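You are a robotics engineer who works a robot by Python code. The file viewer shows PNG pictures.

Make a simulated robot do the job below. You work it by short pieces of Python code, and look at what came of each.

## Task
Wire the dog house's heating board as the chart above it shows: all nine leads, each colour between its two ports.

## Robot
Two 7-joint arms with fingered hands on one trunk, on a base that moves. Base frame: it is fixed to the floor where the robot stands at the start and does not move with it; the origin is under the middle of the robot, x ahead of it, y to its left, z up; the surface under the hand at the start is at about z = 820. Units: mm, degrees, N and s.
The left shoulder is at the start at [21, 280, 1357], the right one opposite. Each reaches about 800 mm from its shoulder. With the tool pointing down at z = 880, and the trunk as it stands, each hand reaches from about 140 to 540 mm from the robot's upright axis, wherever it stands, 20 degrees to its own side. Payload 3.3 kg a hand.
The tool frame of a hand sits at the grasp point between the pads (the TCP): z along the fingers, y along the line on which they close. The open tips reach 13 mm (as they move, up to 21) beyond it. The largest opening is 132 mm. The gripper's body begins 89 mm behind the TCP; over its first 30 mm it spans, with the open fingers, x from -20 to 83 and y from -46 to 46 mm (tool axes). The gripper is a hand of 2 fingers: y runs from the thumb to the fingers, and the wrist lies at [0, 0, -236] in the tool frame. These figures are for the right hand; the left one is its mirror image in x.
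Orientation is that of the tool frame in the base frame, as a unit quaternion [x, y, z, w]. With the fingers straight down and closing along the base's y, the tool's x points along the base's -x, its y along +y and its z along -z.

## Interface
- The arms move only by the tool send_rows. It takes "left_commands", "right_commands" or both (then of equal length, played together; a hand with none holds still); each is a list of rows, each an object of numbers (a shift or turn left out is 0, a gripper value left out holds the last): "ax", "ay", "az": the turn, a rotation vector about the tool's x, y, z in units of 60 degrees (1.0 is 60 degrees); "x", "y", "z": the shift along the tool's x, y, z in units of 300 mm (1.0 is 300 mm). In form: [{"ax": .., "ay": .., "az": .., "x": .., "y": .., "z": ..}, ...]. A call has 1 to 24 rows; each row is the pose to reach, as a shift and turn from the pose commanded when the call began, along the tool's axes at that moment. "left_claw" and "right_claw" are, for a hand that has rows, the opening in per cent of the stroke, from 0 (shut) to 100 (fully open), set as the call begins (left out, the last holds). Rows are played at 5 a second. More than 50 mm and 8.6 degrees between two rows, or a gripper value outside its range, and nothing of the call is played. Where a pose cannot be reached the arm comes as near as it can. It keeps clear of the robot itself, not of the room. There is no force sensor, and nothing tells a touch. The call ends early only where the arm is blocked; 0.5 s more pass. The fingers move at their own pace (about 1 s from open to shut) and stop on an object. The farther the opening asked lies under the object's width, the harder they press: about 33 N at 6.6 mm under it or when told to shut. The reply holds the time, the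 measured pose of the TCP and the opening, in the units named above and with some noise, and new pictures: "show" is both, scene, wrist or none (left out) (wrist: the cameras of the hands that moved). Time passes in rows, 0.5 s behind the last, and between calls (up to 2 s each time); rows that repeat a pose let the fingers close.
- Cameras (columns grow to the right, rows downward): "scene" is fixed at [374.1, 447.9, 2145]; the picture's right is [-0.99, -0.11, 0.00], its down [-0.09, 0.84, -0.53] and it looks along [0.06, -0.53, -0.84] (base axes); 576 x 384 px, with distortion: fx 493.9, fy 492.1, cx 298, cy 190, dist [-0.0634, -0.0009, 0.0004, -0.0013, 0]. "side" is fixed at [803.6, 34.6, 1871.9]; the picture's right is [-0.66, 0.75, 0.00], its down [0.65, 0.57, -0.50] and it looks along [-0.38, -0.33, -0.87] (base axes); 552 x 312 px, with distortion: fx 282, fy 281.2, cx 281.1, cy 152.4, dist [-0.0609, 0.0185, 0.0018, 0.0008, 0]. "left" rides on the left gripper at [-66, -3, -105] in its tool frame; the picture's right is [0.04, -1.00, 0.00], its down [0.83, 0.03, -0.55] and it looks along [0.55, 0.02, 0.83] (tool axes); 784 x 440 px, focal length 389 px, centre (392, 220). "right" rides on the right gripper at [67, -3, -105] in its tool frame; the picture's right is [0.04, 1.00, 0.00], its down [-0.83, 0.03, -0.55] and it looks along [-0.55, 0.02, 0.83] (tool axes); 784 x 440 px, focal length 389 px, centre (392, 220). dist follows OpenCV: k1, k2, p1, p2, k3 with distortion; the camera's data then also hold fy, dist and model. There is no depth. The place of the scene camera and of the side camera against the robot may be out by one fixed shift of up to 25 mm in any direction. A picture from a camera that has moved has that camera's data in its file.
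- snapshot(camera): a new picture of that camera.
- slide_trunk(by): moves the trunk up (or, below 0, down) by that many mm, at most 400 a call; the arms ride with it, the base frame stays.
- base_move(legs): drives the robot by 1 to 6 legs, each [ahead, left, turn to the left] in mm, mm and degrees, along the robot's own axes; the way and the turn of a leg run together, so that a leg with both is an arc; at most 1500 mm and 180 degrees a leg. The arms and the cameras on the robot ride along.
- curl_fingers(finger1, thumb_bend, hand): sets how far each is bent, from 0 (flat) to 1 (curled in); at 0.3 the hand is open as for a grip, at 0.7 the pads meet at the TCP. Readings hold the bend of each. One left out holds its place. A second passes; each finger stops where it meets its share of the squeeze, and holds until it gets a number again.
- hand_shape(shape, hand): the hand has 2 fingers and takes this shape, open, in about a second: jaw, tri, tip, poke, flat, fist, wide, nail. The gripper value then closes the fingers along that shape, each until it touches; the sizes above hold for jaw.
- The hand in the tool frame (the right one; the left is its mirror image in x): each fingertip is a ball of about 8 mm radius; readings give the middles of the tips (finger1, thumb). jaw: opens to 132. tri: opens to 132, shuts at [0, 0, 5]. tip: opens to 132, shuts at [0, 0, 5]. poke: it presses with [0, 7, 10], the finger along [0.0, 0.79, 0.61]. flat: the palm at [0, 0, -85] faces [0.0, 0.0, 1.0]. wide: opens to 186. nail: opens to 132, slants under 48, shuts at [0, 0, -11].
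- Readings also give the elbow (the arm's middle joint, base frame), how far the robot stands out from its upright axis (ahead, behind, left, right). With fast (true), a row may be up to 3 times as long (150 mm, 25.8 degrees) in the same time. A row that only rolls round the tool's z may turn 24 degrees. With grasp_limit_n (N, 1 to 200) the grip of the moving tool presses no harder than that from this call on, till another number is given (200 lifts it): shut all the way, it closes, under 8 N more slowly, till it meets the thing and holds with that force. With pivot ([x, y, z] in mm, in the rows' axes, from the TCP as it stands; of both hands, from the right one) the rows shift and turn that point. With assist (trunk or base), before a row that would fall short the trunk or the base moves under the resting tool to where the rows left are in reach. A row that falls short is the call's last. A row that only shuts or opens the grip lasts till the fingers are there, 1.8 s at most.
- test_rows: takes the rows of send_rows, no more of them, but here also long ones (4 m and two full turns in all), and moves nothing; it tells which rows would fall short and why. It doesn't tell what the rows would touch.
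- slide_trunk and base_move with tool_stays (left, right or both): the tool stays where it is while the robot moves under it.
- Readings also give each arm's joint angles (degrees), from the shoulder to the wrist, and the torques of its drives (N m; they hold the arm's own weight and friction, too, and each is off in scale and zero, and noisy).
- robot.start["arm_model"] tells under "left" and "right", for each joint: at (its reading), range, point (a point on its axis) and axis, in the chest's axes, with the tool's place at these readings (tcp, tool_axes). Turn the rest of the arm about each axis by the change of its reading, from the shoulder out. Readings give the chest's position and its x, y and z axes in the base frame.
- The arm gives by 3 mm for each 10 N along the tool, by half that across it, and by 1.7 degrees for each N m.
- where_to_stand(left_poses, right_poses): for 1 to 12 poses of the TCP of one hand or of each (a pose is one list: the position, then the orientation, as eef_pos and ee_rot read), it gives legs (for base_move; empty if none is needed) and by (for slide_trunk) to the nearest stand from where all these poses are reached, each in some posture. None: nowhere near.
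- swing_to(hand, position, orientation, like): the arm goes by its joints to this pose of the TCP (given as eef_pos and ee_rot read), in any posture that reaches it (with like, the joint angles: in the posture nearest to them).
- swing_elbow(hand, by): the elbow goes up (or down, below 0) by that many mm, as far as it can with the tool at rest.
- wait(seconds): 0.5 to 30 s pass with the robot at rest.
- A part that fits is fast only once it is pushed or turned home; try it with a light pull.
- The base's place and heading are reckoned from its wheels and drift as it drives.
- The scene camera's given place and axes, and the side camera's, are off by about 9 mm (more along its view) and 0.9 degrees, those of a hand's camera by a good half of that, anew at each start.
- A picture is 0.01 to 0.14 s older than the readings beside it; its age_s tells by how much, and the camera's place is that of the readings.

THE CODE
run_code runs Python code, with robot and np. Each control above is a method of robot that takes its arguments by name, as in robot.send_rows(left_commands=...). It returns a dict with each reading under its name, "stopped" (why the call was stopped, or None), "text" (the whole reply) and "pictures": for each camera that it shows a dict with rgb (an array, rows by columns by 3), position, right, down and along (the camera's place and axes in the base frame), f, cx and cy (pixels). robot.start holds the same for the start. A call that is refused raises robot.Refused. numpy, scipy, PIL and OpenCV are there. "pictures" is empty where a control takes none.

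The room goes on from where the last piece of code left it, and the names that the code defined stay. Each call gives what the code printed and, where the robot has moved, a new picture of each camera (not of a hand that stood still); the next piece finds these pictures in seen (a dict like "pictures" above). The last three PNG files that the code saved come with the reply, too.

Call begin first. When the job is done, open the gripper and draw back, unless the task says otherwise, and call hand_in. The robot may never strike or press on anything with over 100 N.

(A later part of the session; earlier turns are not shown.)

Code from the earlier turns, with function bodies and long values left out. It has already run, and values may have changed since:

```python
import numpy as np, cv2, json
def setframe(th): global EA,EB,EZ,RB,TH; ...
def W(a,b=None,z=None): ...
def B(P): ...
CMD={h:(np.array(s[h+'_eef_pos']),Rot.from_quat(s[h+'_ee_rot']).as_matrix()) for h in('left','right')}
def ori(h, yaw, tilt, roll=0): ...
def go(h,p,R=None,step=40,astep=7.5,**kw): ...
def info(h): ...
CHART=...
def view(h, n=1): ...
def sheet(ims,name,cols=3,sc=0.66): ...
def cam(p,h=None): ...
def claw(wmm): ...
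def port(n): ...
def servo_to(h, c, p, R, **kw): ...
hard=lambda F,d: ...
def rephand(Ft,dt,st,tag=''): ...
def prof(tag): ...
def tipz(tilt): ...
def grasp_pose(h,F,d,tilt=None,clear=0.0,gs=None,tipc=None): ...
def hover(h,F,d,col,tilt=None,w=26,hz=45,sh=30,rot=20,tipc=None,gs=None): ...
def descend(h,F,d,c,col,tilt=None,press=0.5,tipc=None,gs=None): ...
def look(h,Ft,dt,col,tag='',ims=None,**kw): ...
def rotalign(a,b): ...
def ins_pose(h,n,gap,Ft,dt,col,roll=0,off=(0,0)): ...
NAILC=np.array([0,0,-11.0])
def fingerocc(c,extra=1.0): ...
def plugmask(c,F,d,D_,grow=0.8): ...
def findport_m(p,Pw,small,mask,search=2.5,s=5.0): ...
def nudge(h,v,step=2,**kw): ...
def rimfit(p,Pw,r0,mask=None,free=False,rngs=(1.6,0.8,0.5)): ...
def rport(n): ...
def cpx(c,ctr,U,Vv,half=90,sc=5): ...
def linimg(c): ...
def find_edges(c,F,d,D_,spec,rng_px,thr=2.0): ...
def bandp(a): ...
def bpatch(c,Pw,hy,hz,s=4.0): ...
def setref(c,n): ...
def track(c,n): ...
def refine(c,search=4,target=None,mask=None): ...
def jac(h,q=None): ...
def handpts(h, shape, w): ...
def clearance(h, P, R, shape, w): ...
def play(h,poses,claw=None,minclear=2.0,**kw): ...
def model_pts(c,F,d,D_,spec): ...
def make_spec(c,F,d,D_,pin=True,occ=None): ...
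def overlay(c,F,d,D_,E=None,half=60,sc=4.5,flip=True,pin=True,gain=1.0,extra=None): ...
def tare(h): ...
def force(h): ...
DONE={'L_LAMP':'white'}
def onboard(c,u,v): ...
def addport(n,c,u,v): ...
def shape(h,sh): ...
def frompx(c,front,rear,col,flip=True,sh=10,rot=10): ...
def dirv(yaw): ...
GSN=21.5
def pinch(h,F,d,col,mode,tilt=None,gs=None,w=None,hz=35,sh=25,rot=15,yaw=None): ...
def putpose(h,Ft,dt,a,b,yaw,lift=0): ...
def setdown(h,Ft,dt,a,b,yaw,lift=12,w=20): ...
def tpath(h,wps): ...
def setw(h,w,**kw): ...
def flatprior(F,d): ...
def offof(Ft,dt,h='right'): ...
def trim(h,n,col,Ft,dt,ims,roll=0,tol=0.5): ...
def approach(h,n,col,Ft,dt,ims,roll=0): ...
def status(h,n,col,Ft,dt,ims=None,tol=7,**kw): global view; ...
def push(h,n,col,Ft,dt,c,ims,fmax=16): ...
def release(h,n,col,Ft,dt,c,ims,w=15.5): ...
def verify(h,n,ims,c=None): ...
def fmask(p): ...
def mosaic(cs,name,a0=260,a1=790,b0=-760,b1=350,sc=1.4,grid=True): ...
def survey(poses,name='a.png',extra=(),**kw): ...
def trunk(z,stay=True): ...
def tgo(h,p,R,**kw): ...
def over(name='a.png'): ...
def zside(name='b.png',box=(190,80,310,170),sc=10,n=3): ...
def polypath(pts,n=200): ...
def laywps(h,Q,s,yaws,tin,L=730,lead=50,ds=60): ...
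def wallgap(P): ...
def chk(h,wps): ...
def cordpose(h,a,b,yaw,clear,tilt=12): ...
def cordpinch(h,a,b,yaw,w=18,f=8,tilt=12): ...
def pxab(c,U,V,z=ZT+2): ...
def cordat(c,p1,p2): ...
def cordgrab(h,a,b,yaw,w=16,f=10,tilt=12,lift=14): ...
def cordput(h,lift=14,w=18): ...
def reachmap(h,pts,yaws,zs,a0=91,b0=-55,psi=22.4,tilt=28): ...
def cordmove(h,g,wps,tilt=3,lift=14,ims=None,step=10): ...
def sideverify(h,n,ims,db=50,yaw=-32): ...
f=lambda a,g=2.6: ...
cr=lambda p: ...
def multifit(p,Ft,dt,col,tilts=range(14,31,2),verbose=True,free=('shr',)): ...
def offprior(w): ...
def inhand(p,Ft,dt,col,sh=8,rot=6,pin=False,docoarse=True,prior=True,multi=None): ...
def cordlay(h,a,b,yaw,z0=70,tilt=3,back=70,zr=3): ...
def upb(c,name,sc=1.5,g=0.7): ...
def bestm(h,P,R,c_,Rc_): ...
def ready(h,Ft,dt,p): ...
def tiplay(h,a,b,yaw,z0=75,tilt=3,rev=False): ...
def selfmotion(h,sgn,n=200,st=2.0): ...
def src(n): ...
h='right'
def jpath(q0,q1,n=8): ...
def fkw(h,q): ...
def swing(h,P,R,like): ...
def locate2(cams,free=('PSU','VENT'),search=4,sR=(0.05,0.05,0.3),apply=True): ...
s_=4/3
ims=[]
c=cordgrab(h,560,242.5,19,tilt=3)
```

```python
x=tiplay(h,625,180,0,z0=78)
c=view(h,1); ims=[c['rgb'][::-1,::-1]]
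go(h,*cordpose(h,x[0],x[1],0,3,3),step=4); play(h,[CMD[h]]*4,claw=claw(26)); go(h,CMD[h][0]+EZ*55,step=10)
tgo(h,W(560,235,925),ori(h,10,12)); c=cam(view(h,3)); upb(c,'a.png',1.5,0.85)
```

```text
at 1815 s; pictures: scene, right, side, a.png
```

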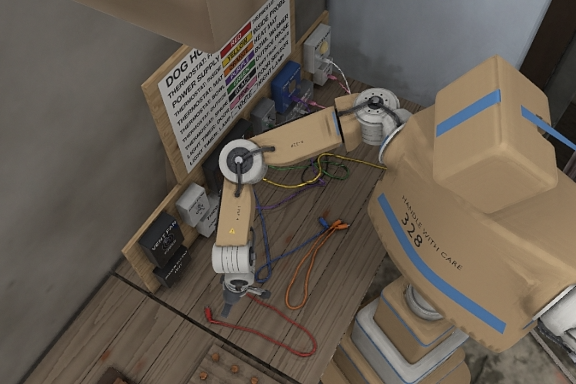

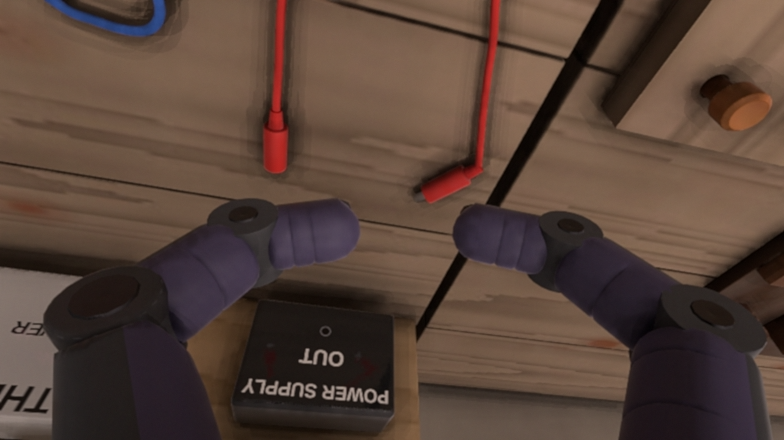

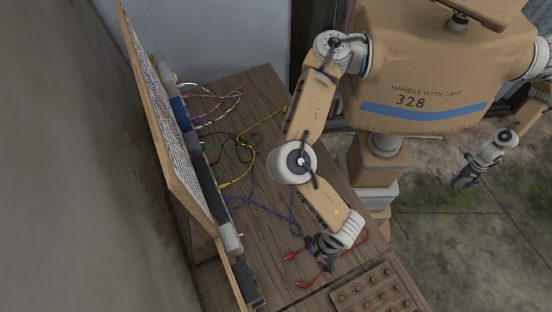

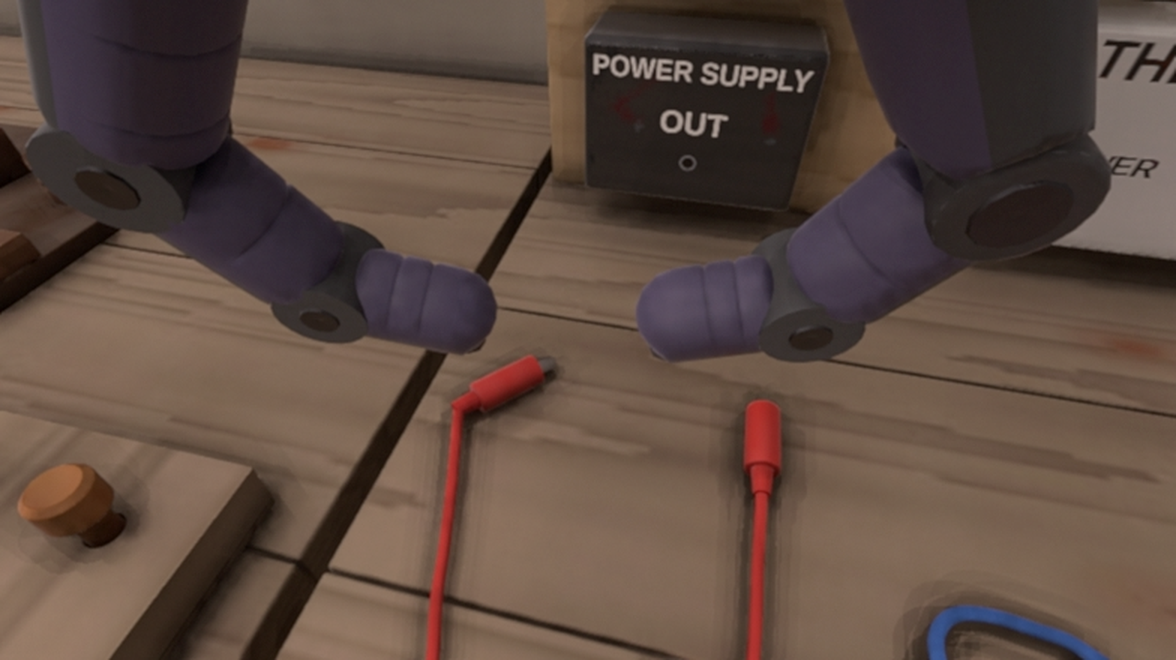

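```python
print(pxab(c,458*s_,408*s_).round(0))
g=cordat(c,(440*s_,590*s_),(447*s_,500*s_))
P,R=cordpose(h,g[0],g[1],g[2],0,3); chk(h,[(P+EZ*30,R),(P,R)])
```

```text
[613. 297.]
cord [558. 280.] 19
[559. 281. 849.] e 0.0 m 17 [  64.    4. -120.   20.  -52.   15.   75.] elbow [ 471.  114. 1258.] wall 887 1064
[559. 281. 819.] e 93.9 m 2 [  53.   -6. -145.    4.  -40.   39.   88.] elbow [ 416.   96. 1207.] wall 855 1064
every row is in reach
at 1815 s; pictures: scene, side
```

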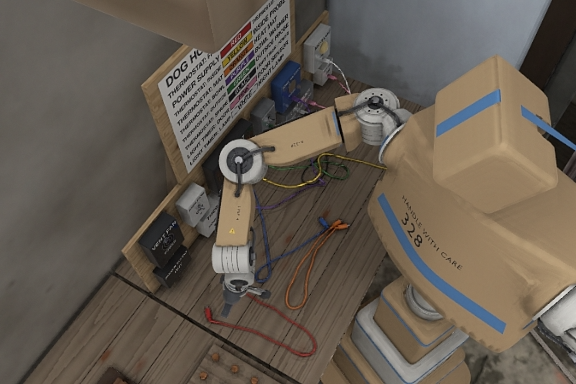

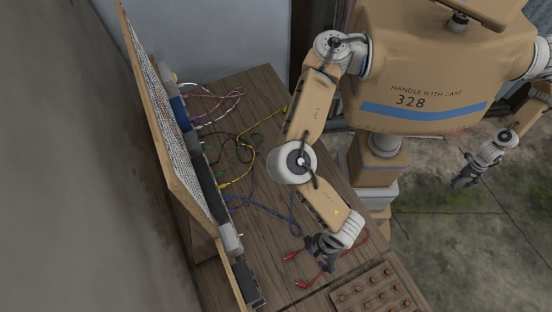

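```python
trunk(1365)
ims=[]
c=cordgrab(h,566,282.5,19,tilt=3); ims.append(c['rgb'][::-1,::-1])
go(h,*cordpose(h,580,278,15,55,3),step=7)
go(h,*cordpose(h,612,258,5,78,3),step=8); ims.append(view(h,3)['rgb'][::-1,::-1])
x=tiplay(h,612,258,3,z0=78)
ims.append(view(h,1)['rgb'][::-1,::-1])
go(h,*cordpose(h,x[0],x[1],3,3,3),step=4); play(h,[CMD[h]]*4,claw=claw(26)); go(h,CMD[h][0]+EZ*55,step=10)
tgo(h,W(560,215,915),ori(h,8,14)); c=cam(view(h,3)); sheet(ims,'b.png',2,0.8); upb(c,'a.png',1.5,0.85)
```

```text
chest z 1367.2
F [ 0.  0. -1.]
at 1842 s; pictures: scene, right, left, side, b.png, a.png
```

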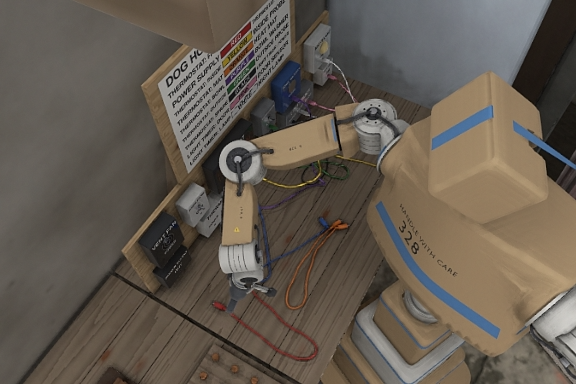

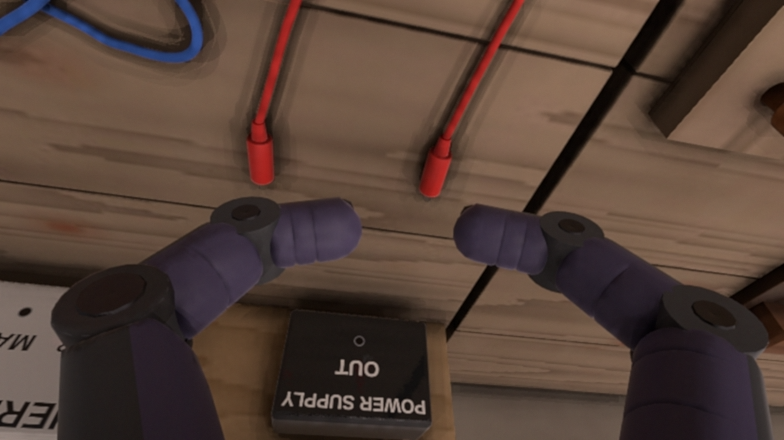

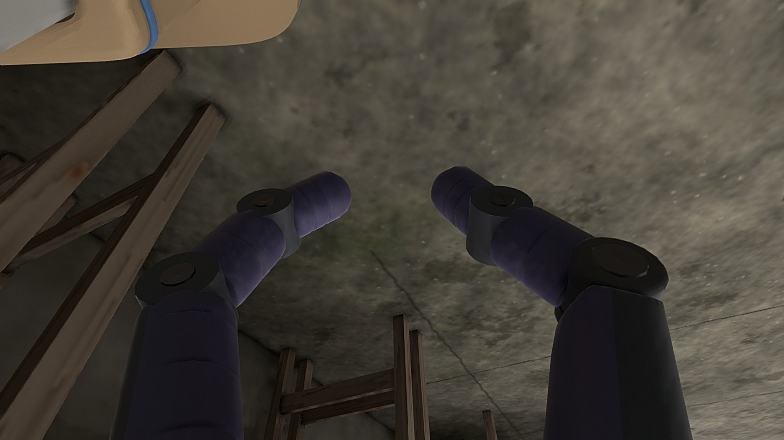

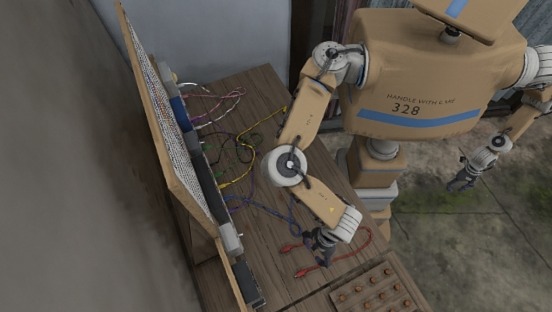

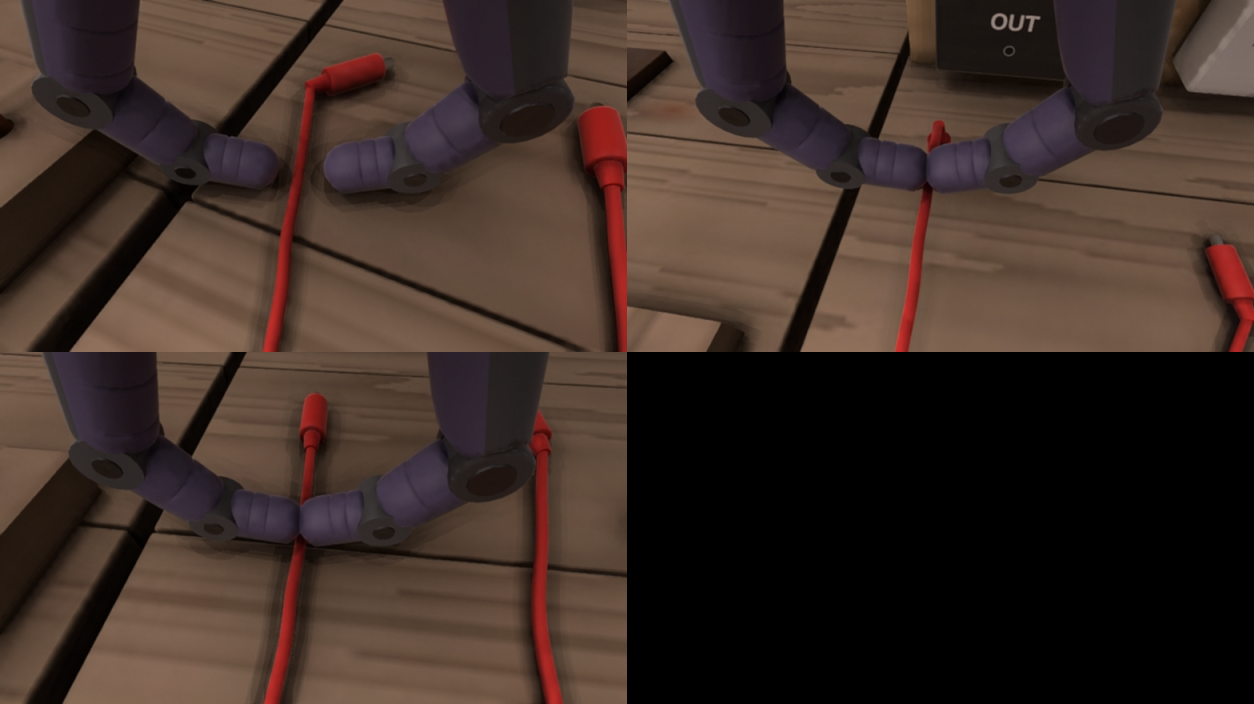

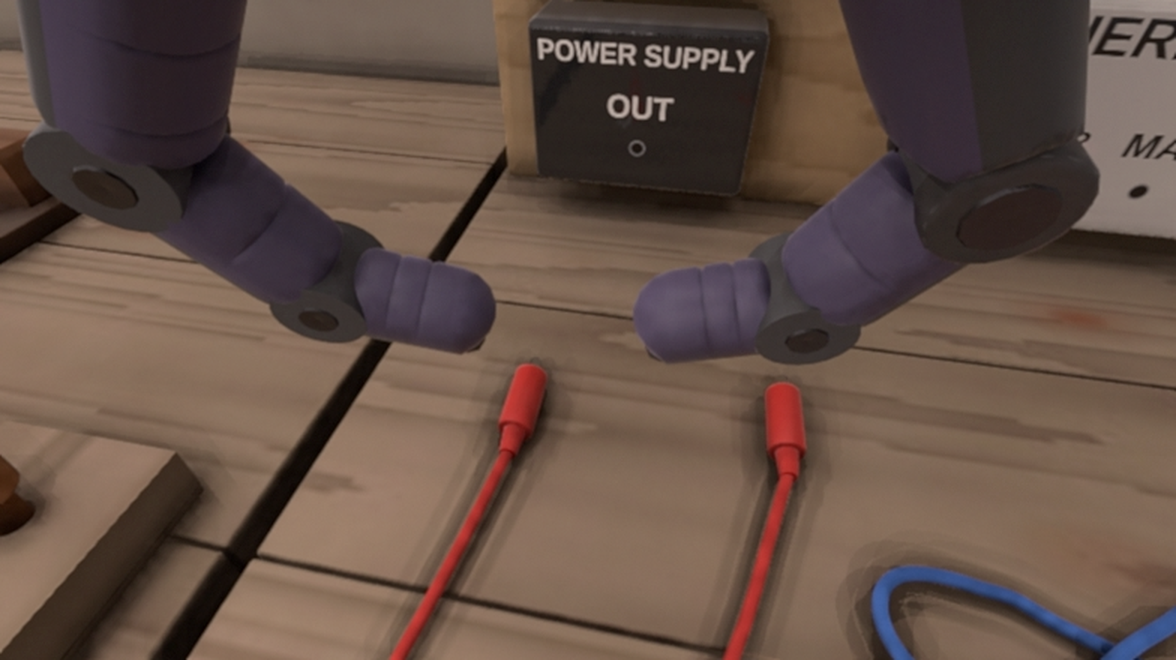

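```python
col='red'
F,d=frompx(c,(532*s_,372*s_),(515*s_,430*s_),col); FR,dR=frompx(c,(783*s_,390*s_),(787*s_,452*s_),col)
chk(h,[grasp_pose(h,F,d,28,35,gs=GSN,tipc=NAILC),grasp_pose(h,F,d,28,0,gs=GSN,tipc=NAILC),(W(685,225,884),ori(h,0,28)),(W(735,225,870),ori(h,0,28))])
```

```text
red F [628.3 248.9 826. ] yaw 1.6 pitch 0.5 n 77 inl 67 med 0.15
red F [636.7 151.9 826. ] yaw -0.0 pitch 0.6 n 93 inl 81 med 0.13
[612. 248. 856.] e 0.0 m 20 [  67.   16. -110.   55.  -63.  -31.  106.] elbow [ 527.   92. 1248.] wall 880 1022
[612. 248. 821.] e 0.0 m 27 [  62.   12. -109.   43.  -57.  -30.   99.] elbow [ 505.   92. 1222.] wall 874 1022
[685. 225. 884.] e 0.0 m 20 [  68.   28. -102.   58.  -63.  -33.   96.] elbow [ 574.   55. 1263.] wall 856 1021
[735. 225. 870.] e 0.0 m 29 [  66.   27. -101.   42.  -54.  -26.   81.] elbow [ 566.   57. 1251.] wall 856 1033
every row is in reach
at 1842 s; pictures: scene, side
```

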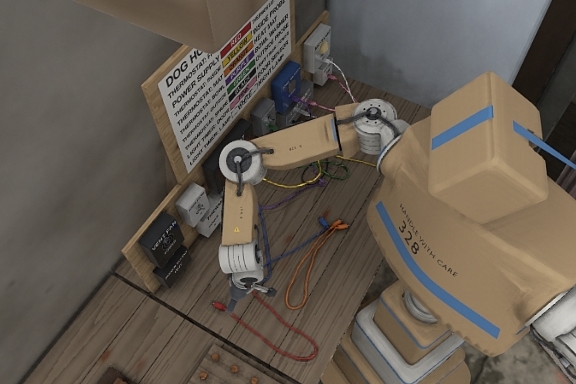

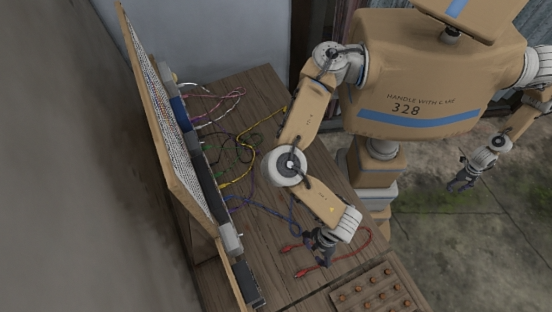

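```python
n='PSU'; assert n in CHART[col], CHART[col]
Ft,dt,ims=pinch(h,F,d,col,'nail')
go(h,CMD[h][0]+EZ*25,step=8); go(h,W(685,B(port(n))[1],884),ori(h,0,28),step=12)
Ft,dt,p=look(h,Ft,dt,col,'at board',ims); print('ready',ready(h,Ft,dt,p)); sheet(ims,'a.png',4,0.75)
```

```text
hover F [627.9 248.3 826.1] yaw 1.6 pitch 0.5 n 88 inl 64 med 0.18
near F [626.9 248.7 825.2] yaw 1.9 pitch -0.8 n 85 inl 68 med 0.19
down: along -2.4 side 0.7 up 4.0 z 829.6 lag 0.5 F [ 0.  1. -5.]
held (w0 9.5) Ft [-19.29  -0.86   4.31] tilt 27.6 side -0.5 gs 24.1 off [2.1 0.1 4. ] n 54 inl 39 med 0.26 w 7.2
at board Ft [-19.37  -1.08   4.01] tilt 27.0 side -0.9 gs 24.0 off [ 2. -0.  4.] n 64 inl 48 med 0.20 w 7.4
ready True
at 1858 s; pictures: scene, right, side, a.png
```

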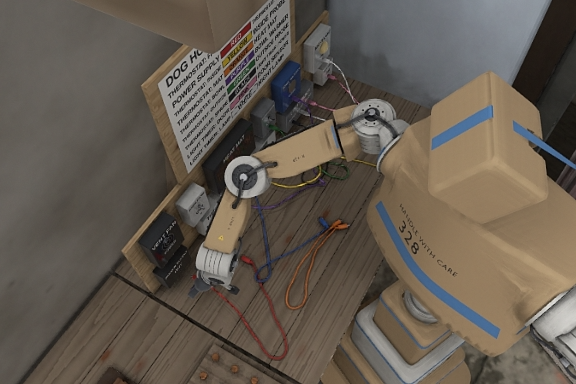

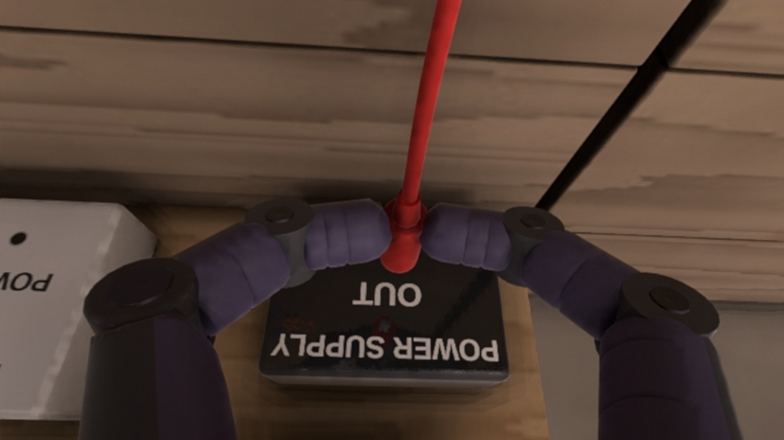

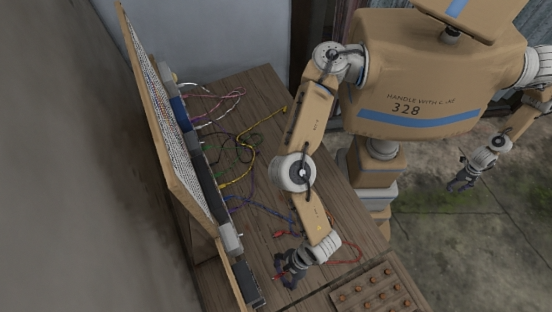

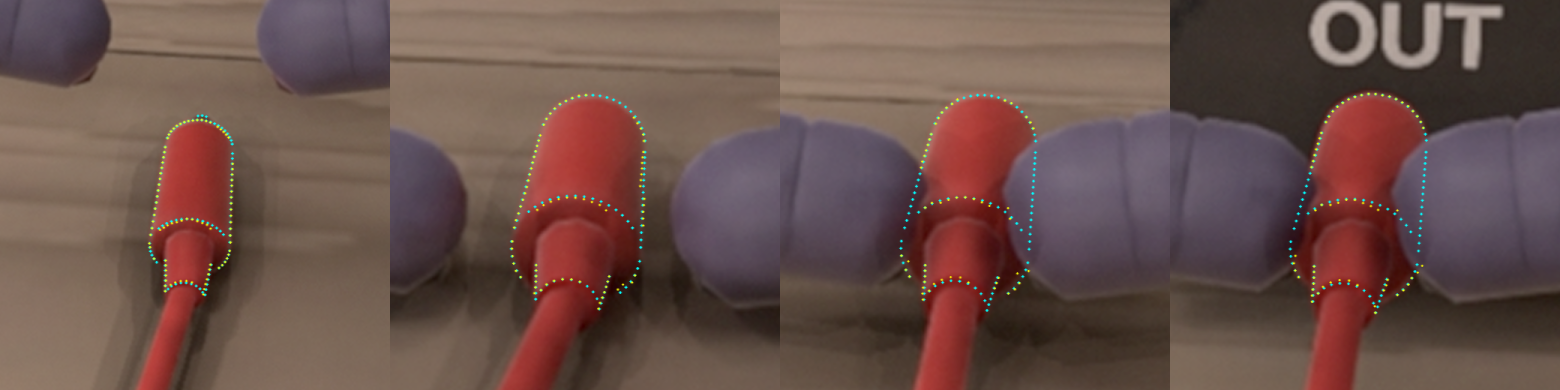

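```python
ims=[]
Ft,dt,c,e=approach(h,n,col,Ft,dt,ims); sheet(ims,'a.png',3,1)
```

```text
TIP [-24.1   2.2  -0.9] y/p 0.1 0.0 | tilt 27.1 gs 24.3 off 4.6 fit 44/61 w 7.1 | 1 (0.95, 48, 0) res 2.1 lag [-1.6 -2.   0.9] F [ 0. -0. -1.]
 TIP [-21.2  -0.1  -0.6] y/p 0.1 0.6 | tilt 26.5 gs 24.0 off 4.7 fit 46/62 w 7.1 | 1 (0.96, 48, 0) res 1.8 lag [-1.7 -1.8  1.7] F [-0. -0. -1.]
 TIP [-8.6 -0.5 -0.2] y/p -0.5 0.2 | tilt 26.3 gs 23.9 off 4.7 fit 48/62 w 7.1 | 0 (0.97, 24, 3) res 1.0 lag [-1.1 -1.7  1.9] F [ 1. -0. -1.]
 TIP [-4.2 -0.  -0.5] y/p -0.5 0.3 | tilt 26.2 gs 23.9 off 4.8 fit 51/64 w 7.1 | 0 (None, 17, 3) res 1.0 lag [-0.4 -1.8  2.4] F [ 1. -0. -1.]
 TIP [-2.8 -0.4  0. ] y/p -0.4 0.3 | tilt 26.2 gs 23.9 off 4.7 fit 47/62 w 7.1 | 0 (None, None, 3) res 1.2 lag [-0.8 -1.4  2. ] F [ 1. -0. -1.]
at 1864 s; pictures: scene, right, side, a.png
```

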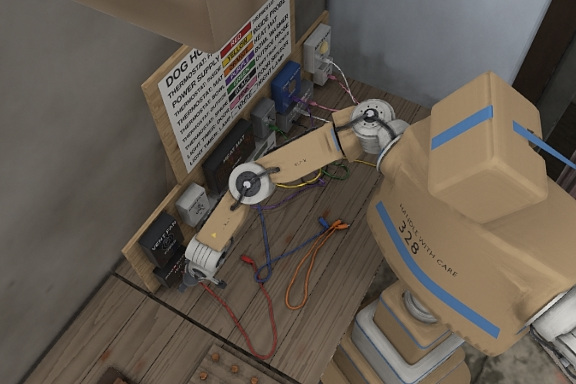

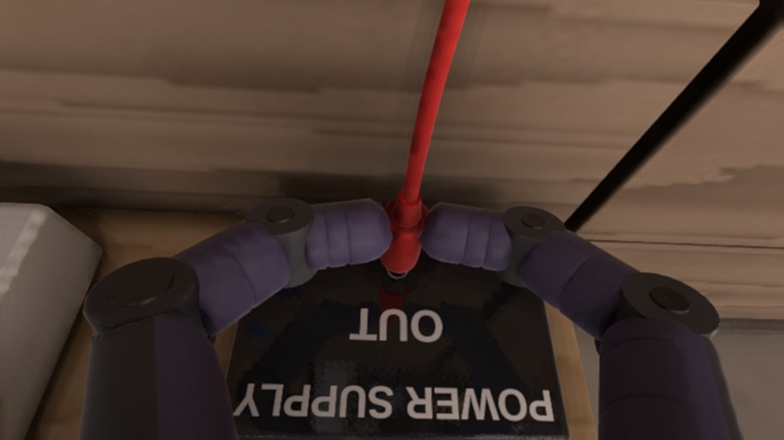

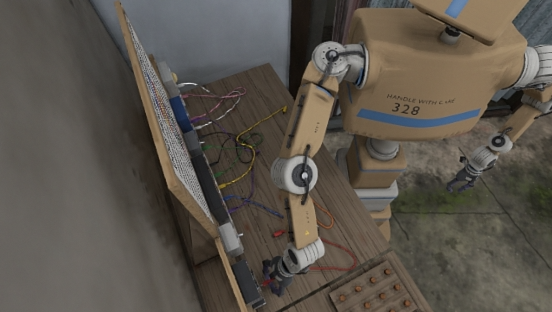

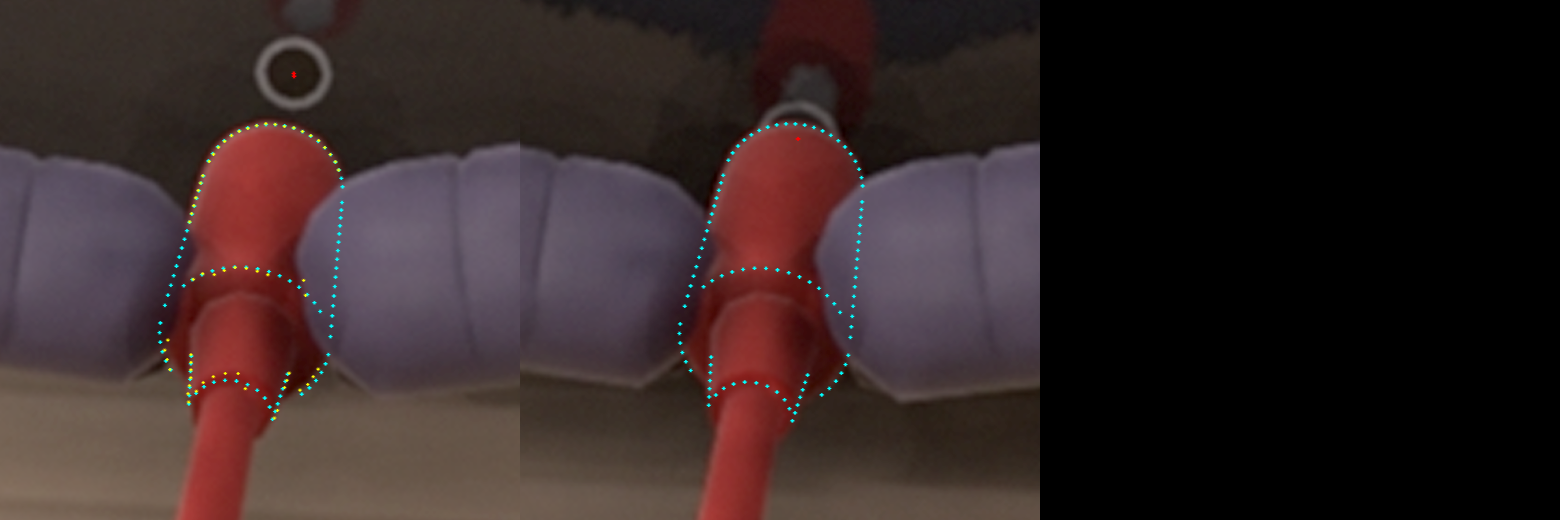

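```python
ims=[]
Ft,dt,c,e,ok=push(h,n,col,Ft,dt,c,ims); sheet(ims,'a.png',3,1)
```

```text
depth/force -1.1/0 -0.6/0 1.2/1 2.0/3 3.2/4 4.4/6 4.9/7 5.7/9 5.7/10 5.9/11 9.4/8 10.3/10 10.6/12 10.7/18
TIP [10.7 -0.  -0. ] y/p -1.6 2.6 | tilt 23.5 gs 23.8 off 5.6 fit 48/62 w 5.0 | 0 (None, None, 3) res 1.7 lag [ 7.7 -2.2  2.6] F [18.  4. -1.]
seated 10.7 of 9.25
at 1877 s; pictures: scene, right, side, a.png
```

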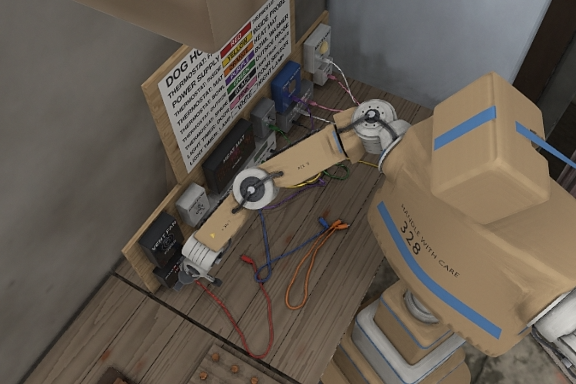

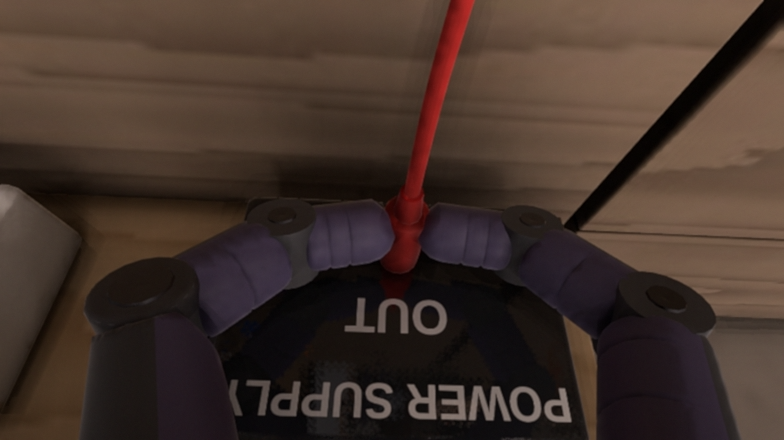

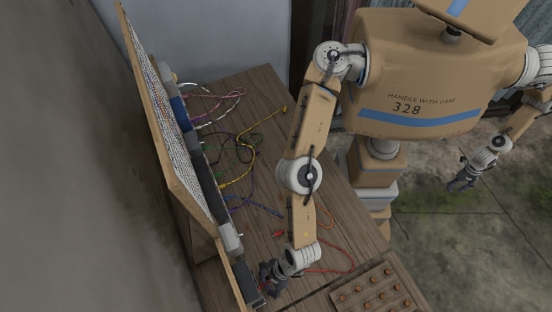

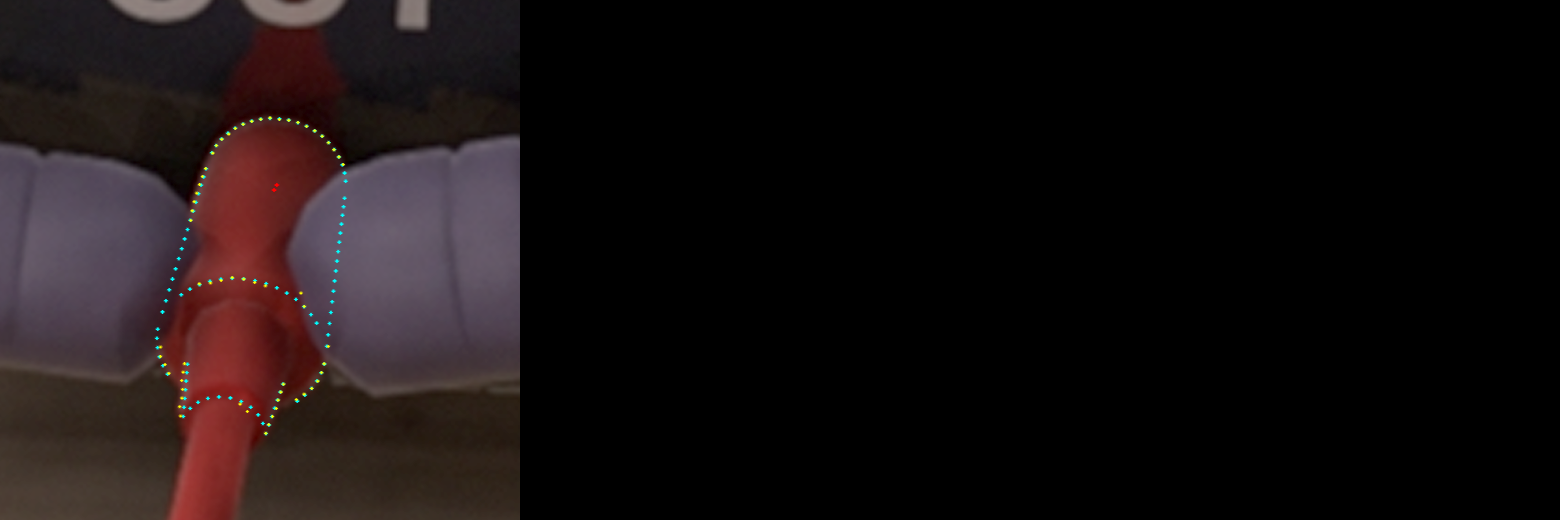

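```python
ims=[]
release(h,n,col,Ft,dt,c,ims); sideverify(h,n,ims,db=-50,yaw=32); sheet(ims,'a.png',3,1); print(DONE)
```

```text
pull TIP [10.7 -0.   0. ] y/p -1.1 2.4 | tilt 23.9 gs 23.6 off 5.6 fit 45/65 w 5.1 | 0 (0.42, None, 3) res 3.9 lag [-2.6 -2.1  2.4] F [-2.  0.  0.]
PSU red gap to face -0.32 fit 69 88 ports 0
{'L_LAMP': 'white', 'L_DOOR': 'pink', 'DOOR': 'pink', 'LAMP': 'white', 'T_OUTSIDE': 'green', 'L_POWER': 'black', 'T_SPARE': 'black', 'OUTPROBE': 'green', 'T_BOWL': 'purple', 'BOWL': 'purple', 'T_INSIDE': 'yellow', 'T_FAN': 'blue', 'PSU': 'red'}
at 1891 s; pictures: scene, right, side, a.png
```

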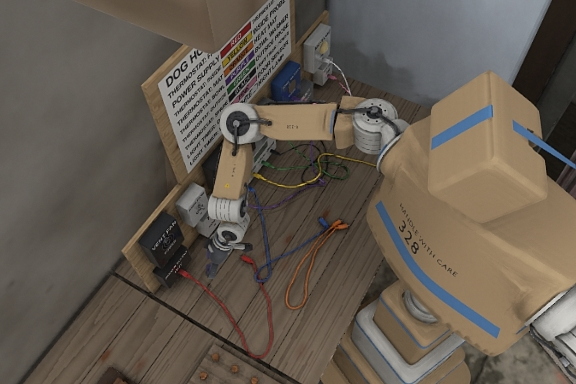

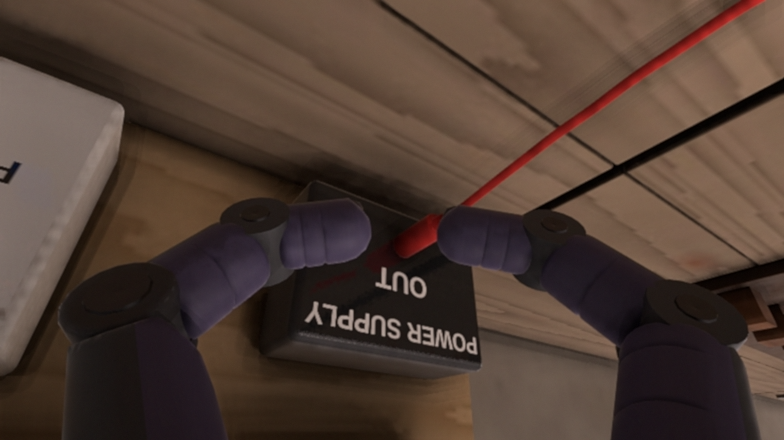

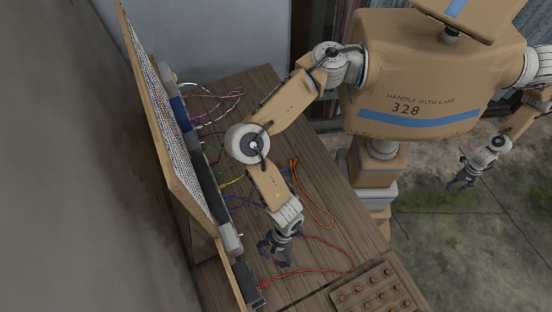

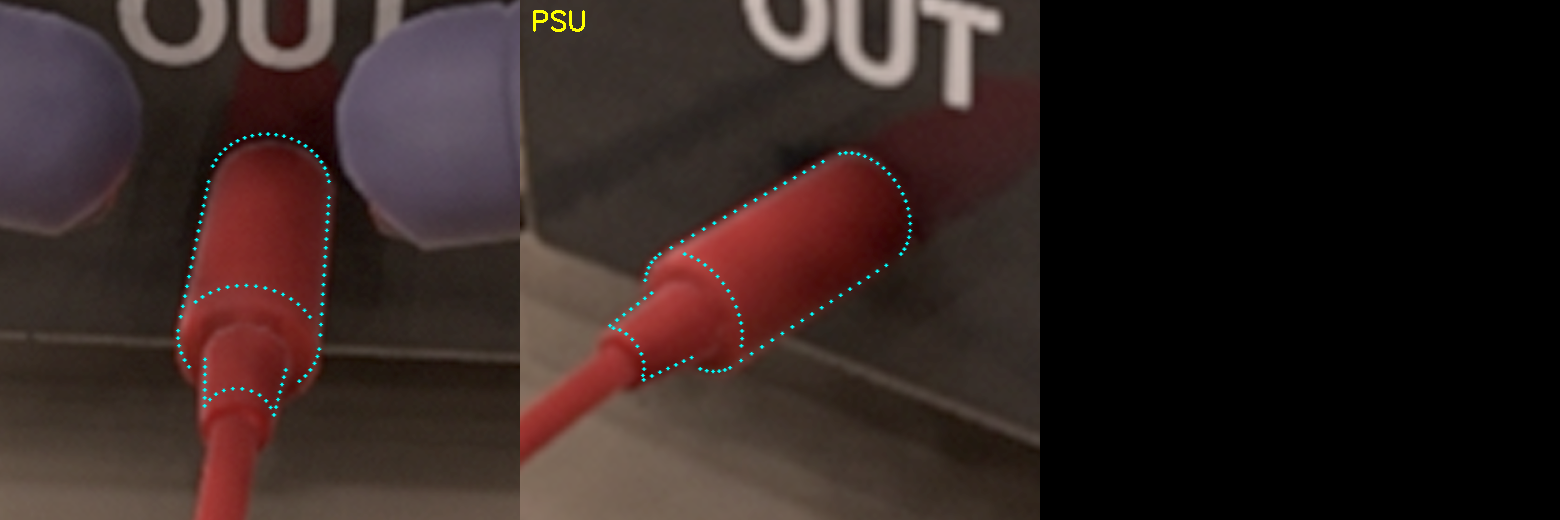

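```python
go(h,W(650,170,925),ori(h,25,24)); trunk(1400)
tgo(h,W(585,85,905),ori(h,10,16)); setw(h,24); c=cam(view(h,3)); upb(c,'a.png',1.5,0.85); info(h)
```

```text
chest z 1397.0
right abz [586.4  86.3 907.3] cmd [585.  85. 905.] w 20.9 q [72.9, 48.4, -119.8, 108.3, -58.1, -38.4, 112.0] elbow [ 634.  -33. 1325.] t 1895.4
at 1895 s; pictures: scene, right, left, side, a.png
```

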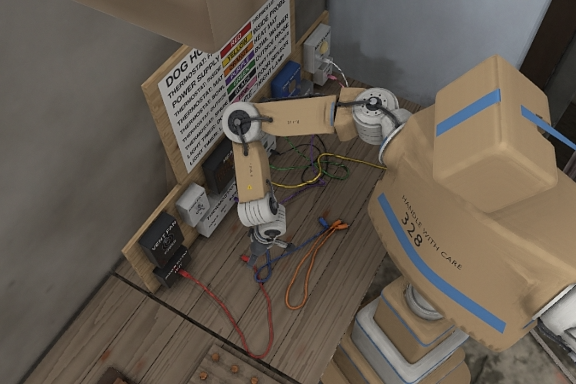

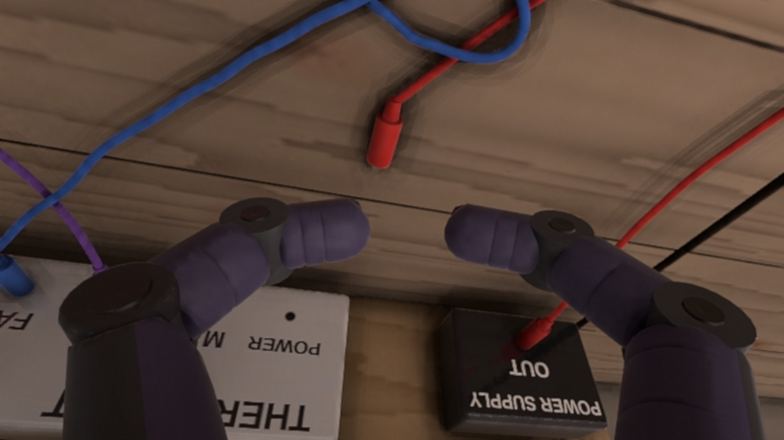

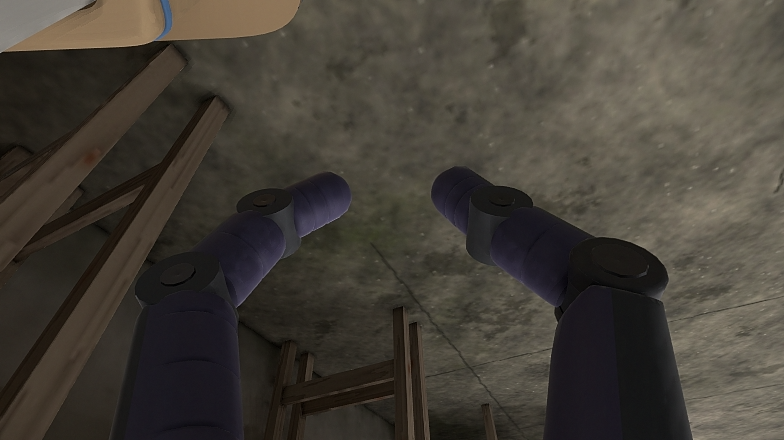

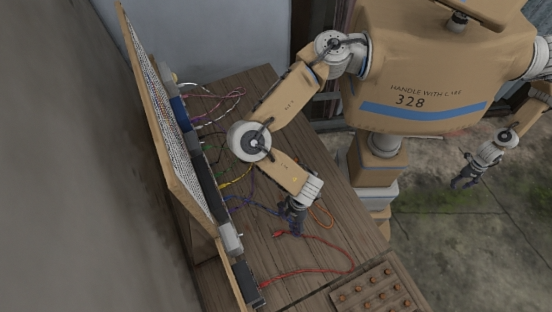

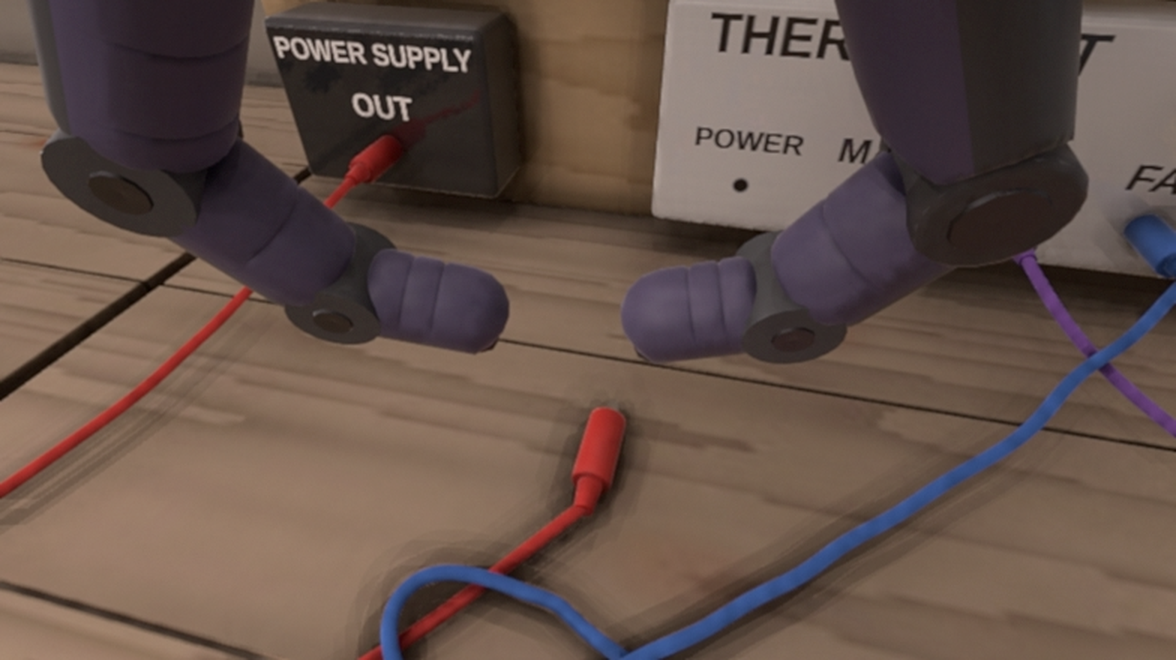

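```python
n='T_POWER'; assert n in CHART[col]
F,d=frompx(c,(605*s_,416*s_),(592*s_,480*s_),col)
chk(h,[grasp_pose(h,F,d,28,35,gs=GSN,tipc=NAILC),grasp_pose(h,F,d,28,0,gs=GSN,tipc=NAILC),(W(685,49,884),ori(h,0,28)),(W(735,49,870),ori(h,0,28))])
Ft,dt,ims=pinch(h,F,d,col,'nail')
go(h,CMD[h][0]+W(8,0,20),step=8); go(h,W(685,B(port(n))[1],884),ori(h,0,28),step=10)
Ft,dt,p=look(h,Ft,dt,col,'at board',ims); print('ready',ready(h,Ft,dt,p)); sheet(ims,'a.png',4,0.75)
```

```text
red F [636.7  86.3 826.2] yaw -0.9 pitch 0.9 n 84 inl 81 med 0.08
[620.  87. 856.] e 0.0 m 24 [  58.   40. -111.   89.  -60.  -49.  117.] elbow [ 600.  -16. 1265.] wall 794 872
[620.  87. 821.] e 0.0 m 33 [  52.   38. -110.   80.  -51.  -49.  108.] elbow [ 587.  -18. 1243.] wall 789 872
[685.  49. 884.] e 0.0 m 32 [  56.   57. -104.   94.  -51.  -48.   98.] elbow [ 633.  -87. 1294.] wall 734 850
[735.  49. 870.] e 0.0 m 42 [  53.   58. -101.   83.  -42.  -41.   84.] elbow [ 632.  -95. 1291.] wall 726 863
every row is in reach
hover F [635.3  86.  825.7] yaw -0.8 pitch -0.6 n 83 inl 74 med 0.15
near F [636.2  87.2 825.8] yaw -0.5 pitch -0.3 n 82 inl 66 med 0.20
down: along -1.6 side 0.3 up 3.9 z 829.6 lag -2.5 F [ 0.  1. -6.]
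held (w0 10.1) Ft [-19.1   -1.36   4.12] tilt 27.4 side -0.8 gs 23.9 off [2.1 0.3 4. ] n 61 inl 45 med 0.18 w 6.6
at board Ft [-19.07  -1.48   4.14] tilt 27.1 side -1.0 gs 23.8 off [2.1 0.2 4.2] n 66 inl 48 med 0.21 w 6.5
ready True
at 1911 s; pictures: scene, right, side, a.png
```

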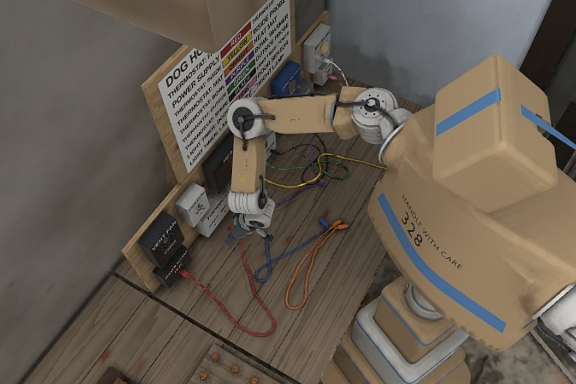

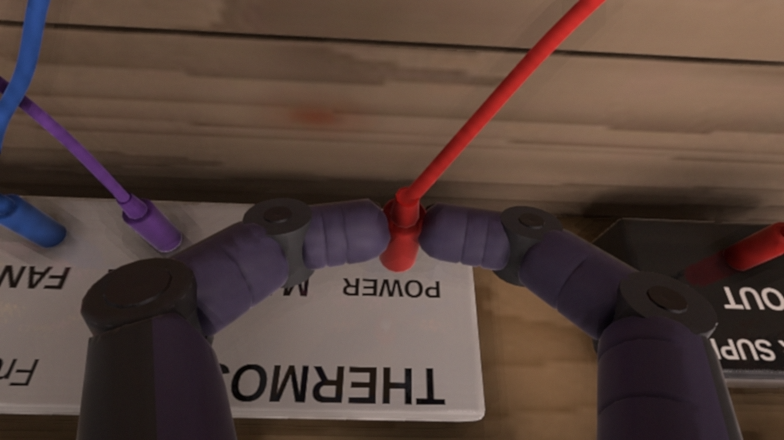

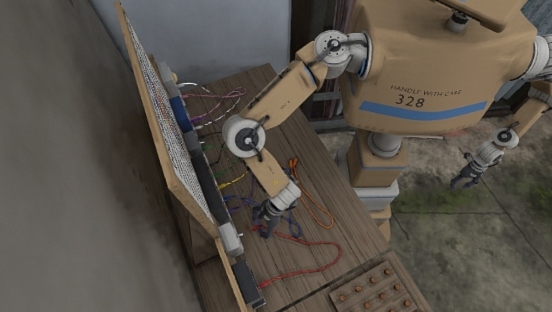

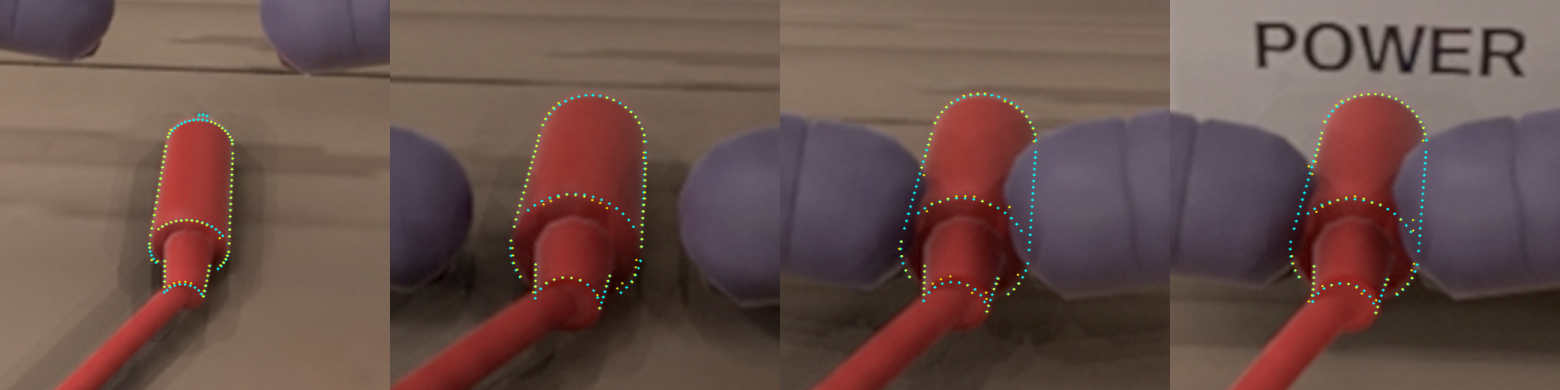

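```python
ims=[]
Ft,dt,c,e=approach(h,n,col,Ft,dt,ims)
if np.hypot(e[1],e[2])<0.8:
    Ft,dt,c,e,ok=push(h,n,col,Ft,dt,c,ims)
sheet(ims,'a.png',3,1)
```

```text
TIP [-27.3   2.2   0.3] y/p 0.1 0.9 | tilt 26.5 gs 23.6 off 5.0 fit 35/49 w 5.9 | 1 (0.98, 42, 0) res 0.9 lag [ 1.1 -1.9 -0.1] F [ 1. -0. -1.]
 TIP [-20.4  -0.3   0.2] y/p 0.1 -0.2 | tilt 26.7 gs 23.7 off 5.0 fit 37/51 w 5.9 | 1 (0.99, 48, 0) res 0.9 lag [ 0.5 -1.6 -0.5] F [ 0.  0. -2.]
 TIP [-7.7  0.6  0.3] y/p -0.2 0.5 | tilt 25.8 gs 23.7 off 4.9 fit 51/63 w 5.9 | 0 (0.95, 22, 3) res 1.6 lag [ 0.3 -2.3 -0.5] F [ 0.  0. -1.]
 TIP [-3.5  0.6 -0.4] y/p -0.1 0.7 | tilt 25.8 gs 23.7 off 5.0 fit 52/64 w 5.9 | 0 (None, 17, 3) res 2.2 lag [ 0.3 -2.6  0.1] F [ 1.  0. -3.]
 TIP [-3.4 -0.2  0.2] y/p -0.2 0.7 | tilt 25.8 gs 23.7 off 5.0 fit 53/63 w 5.9 | 0 (None, None, 3) res 2.0 lag [ 1.2 -2.1 -0.3] F [ 2.  0. -3.]
 TIP [-2.4 -0.3 -0.2] y/p -0.3 0.7 | tilt 25.8 gs 23.7 off 5.0 fit 52/63 w 5.9 | 0 (None, None, 3) res 1.8 lag [ 1.2 -2.  -0. ] F [ 1.  0. -3.]
depth/force -1.0/1 0.7/2 1.3/3 2.0/4 2.6/3 3.6/8 4.3/9 4.7/11 7.4/10 8.6/9 8.9/12 8.7/16 8.8/20
TIP [ 8.8 -0.   0.2] y/p -0.5 1.4 | tilt 24.6 gs 23.2 off 5.2 fit 48/63 w 5.9 | 0 (None, None, 3) res 1.7 lag [ 9.8 -2.3 -0.2] F [20.  2. -1.]
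seated 8.8 of 9.25
at 1932 s; pictures: scene, right, side, a.png
```

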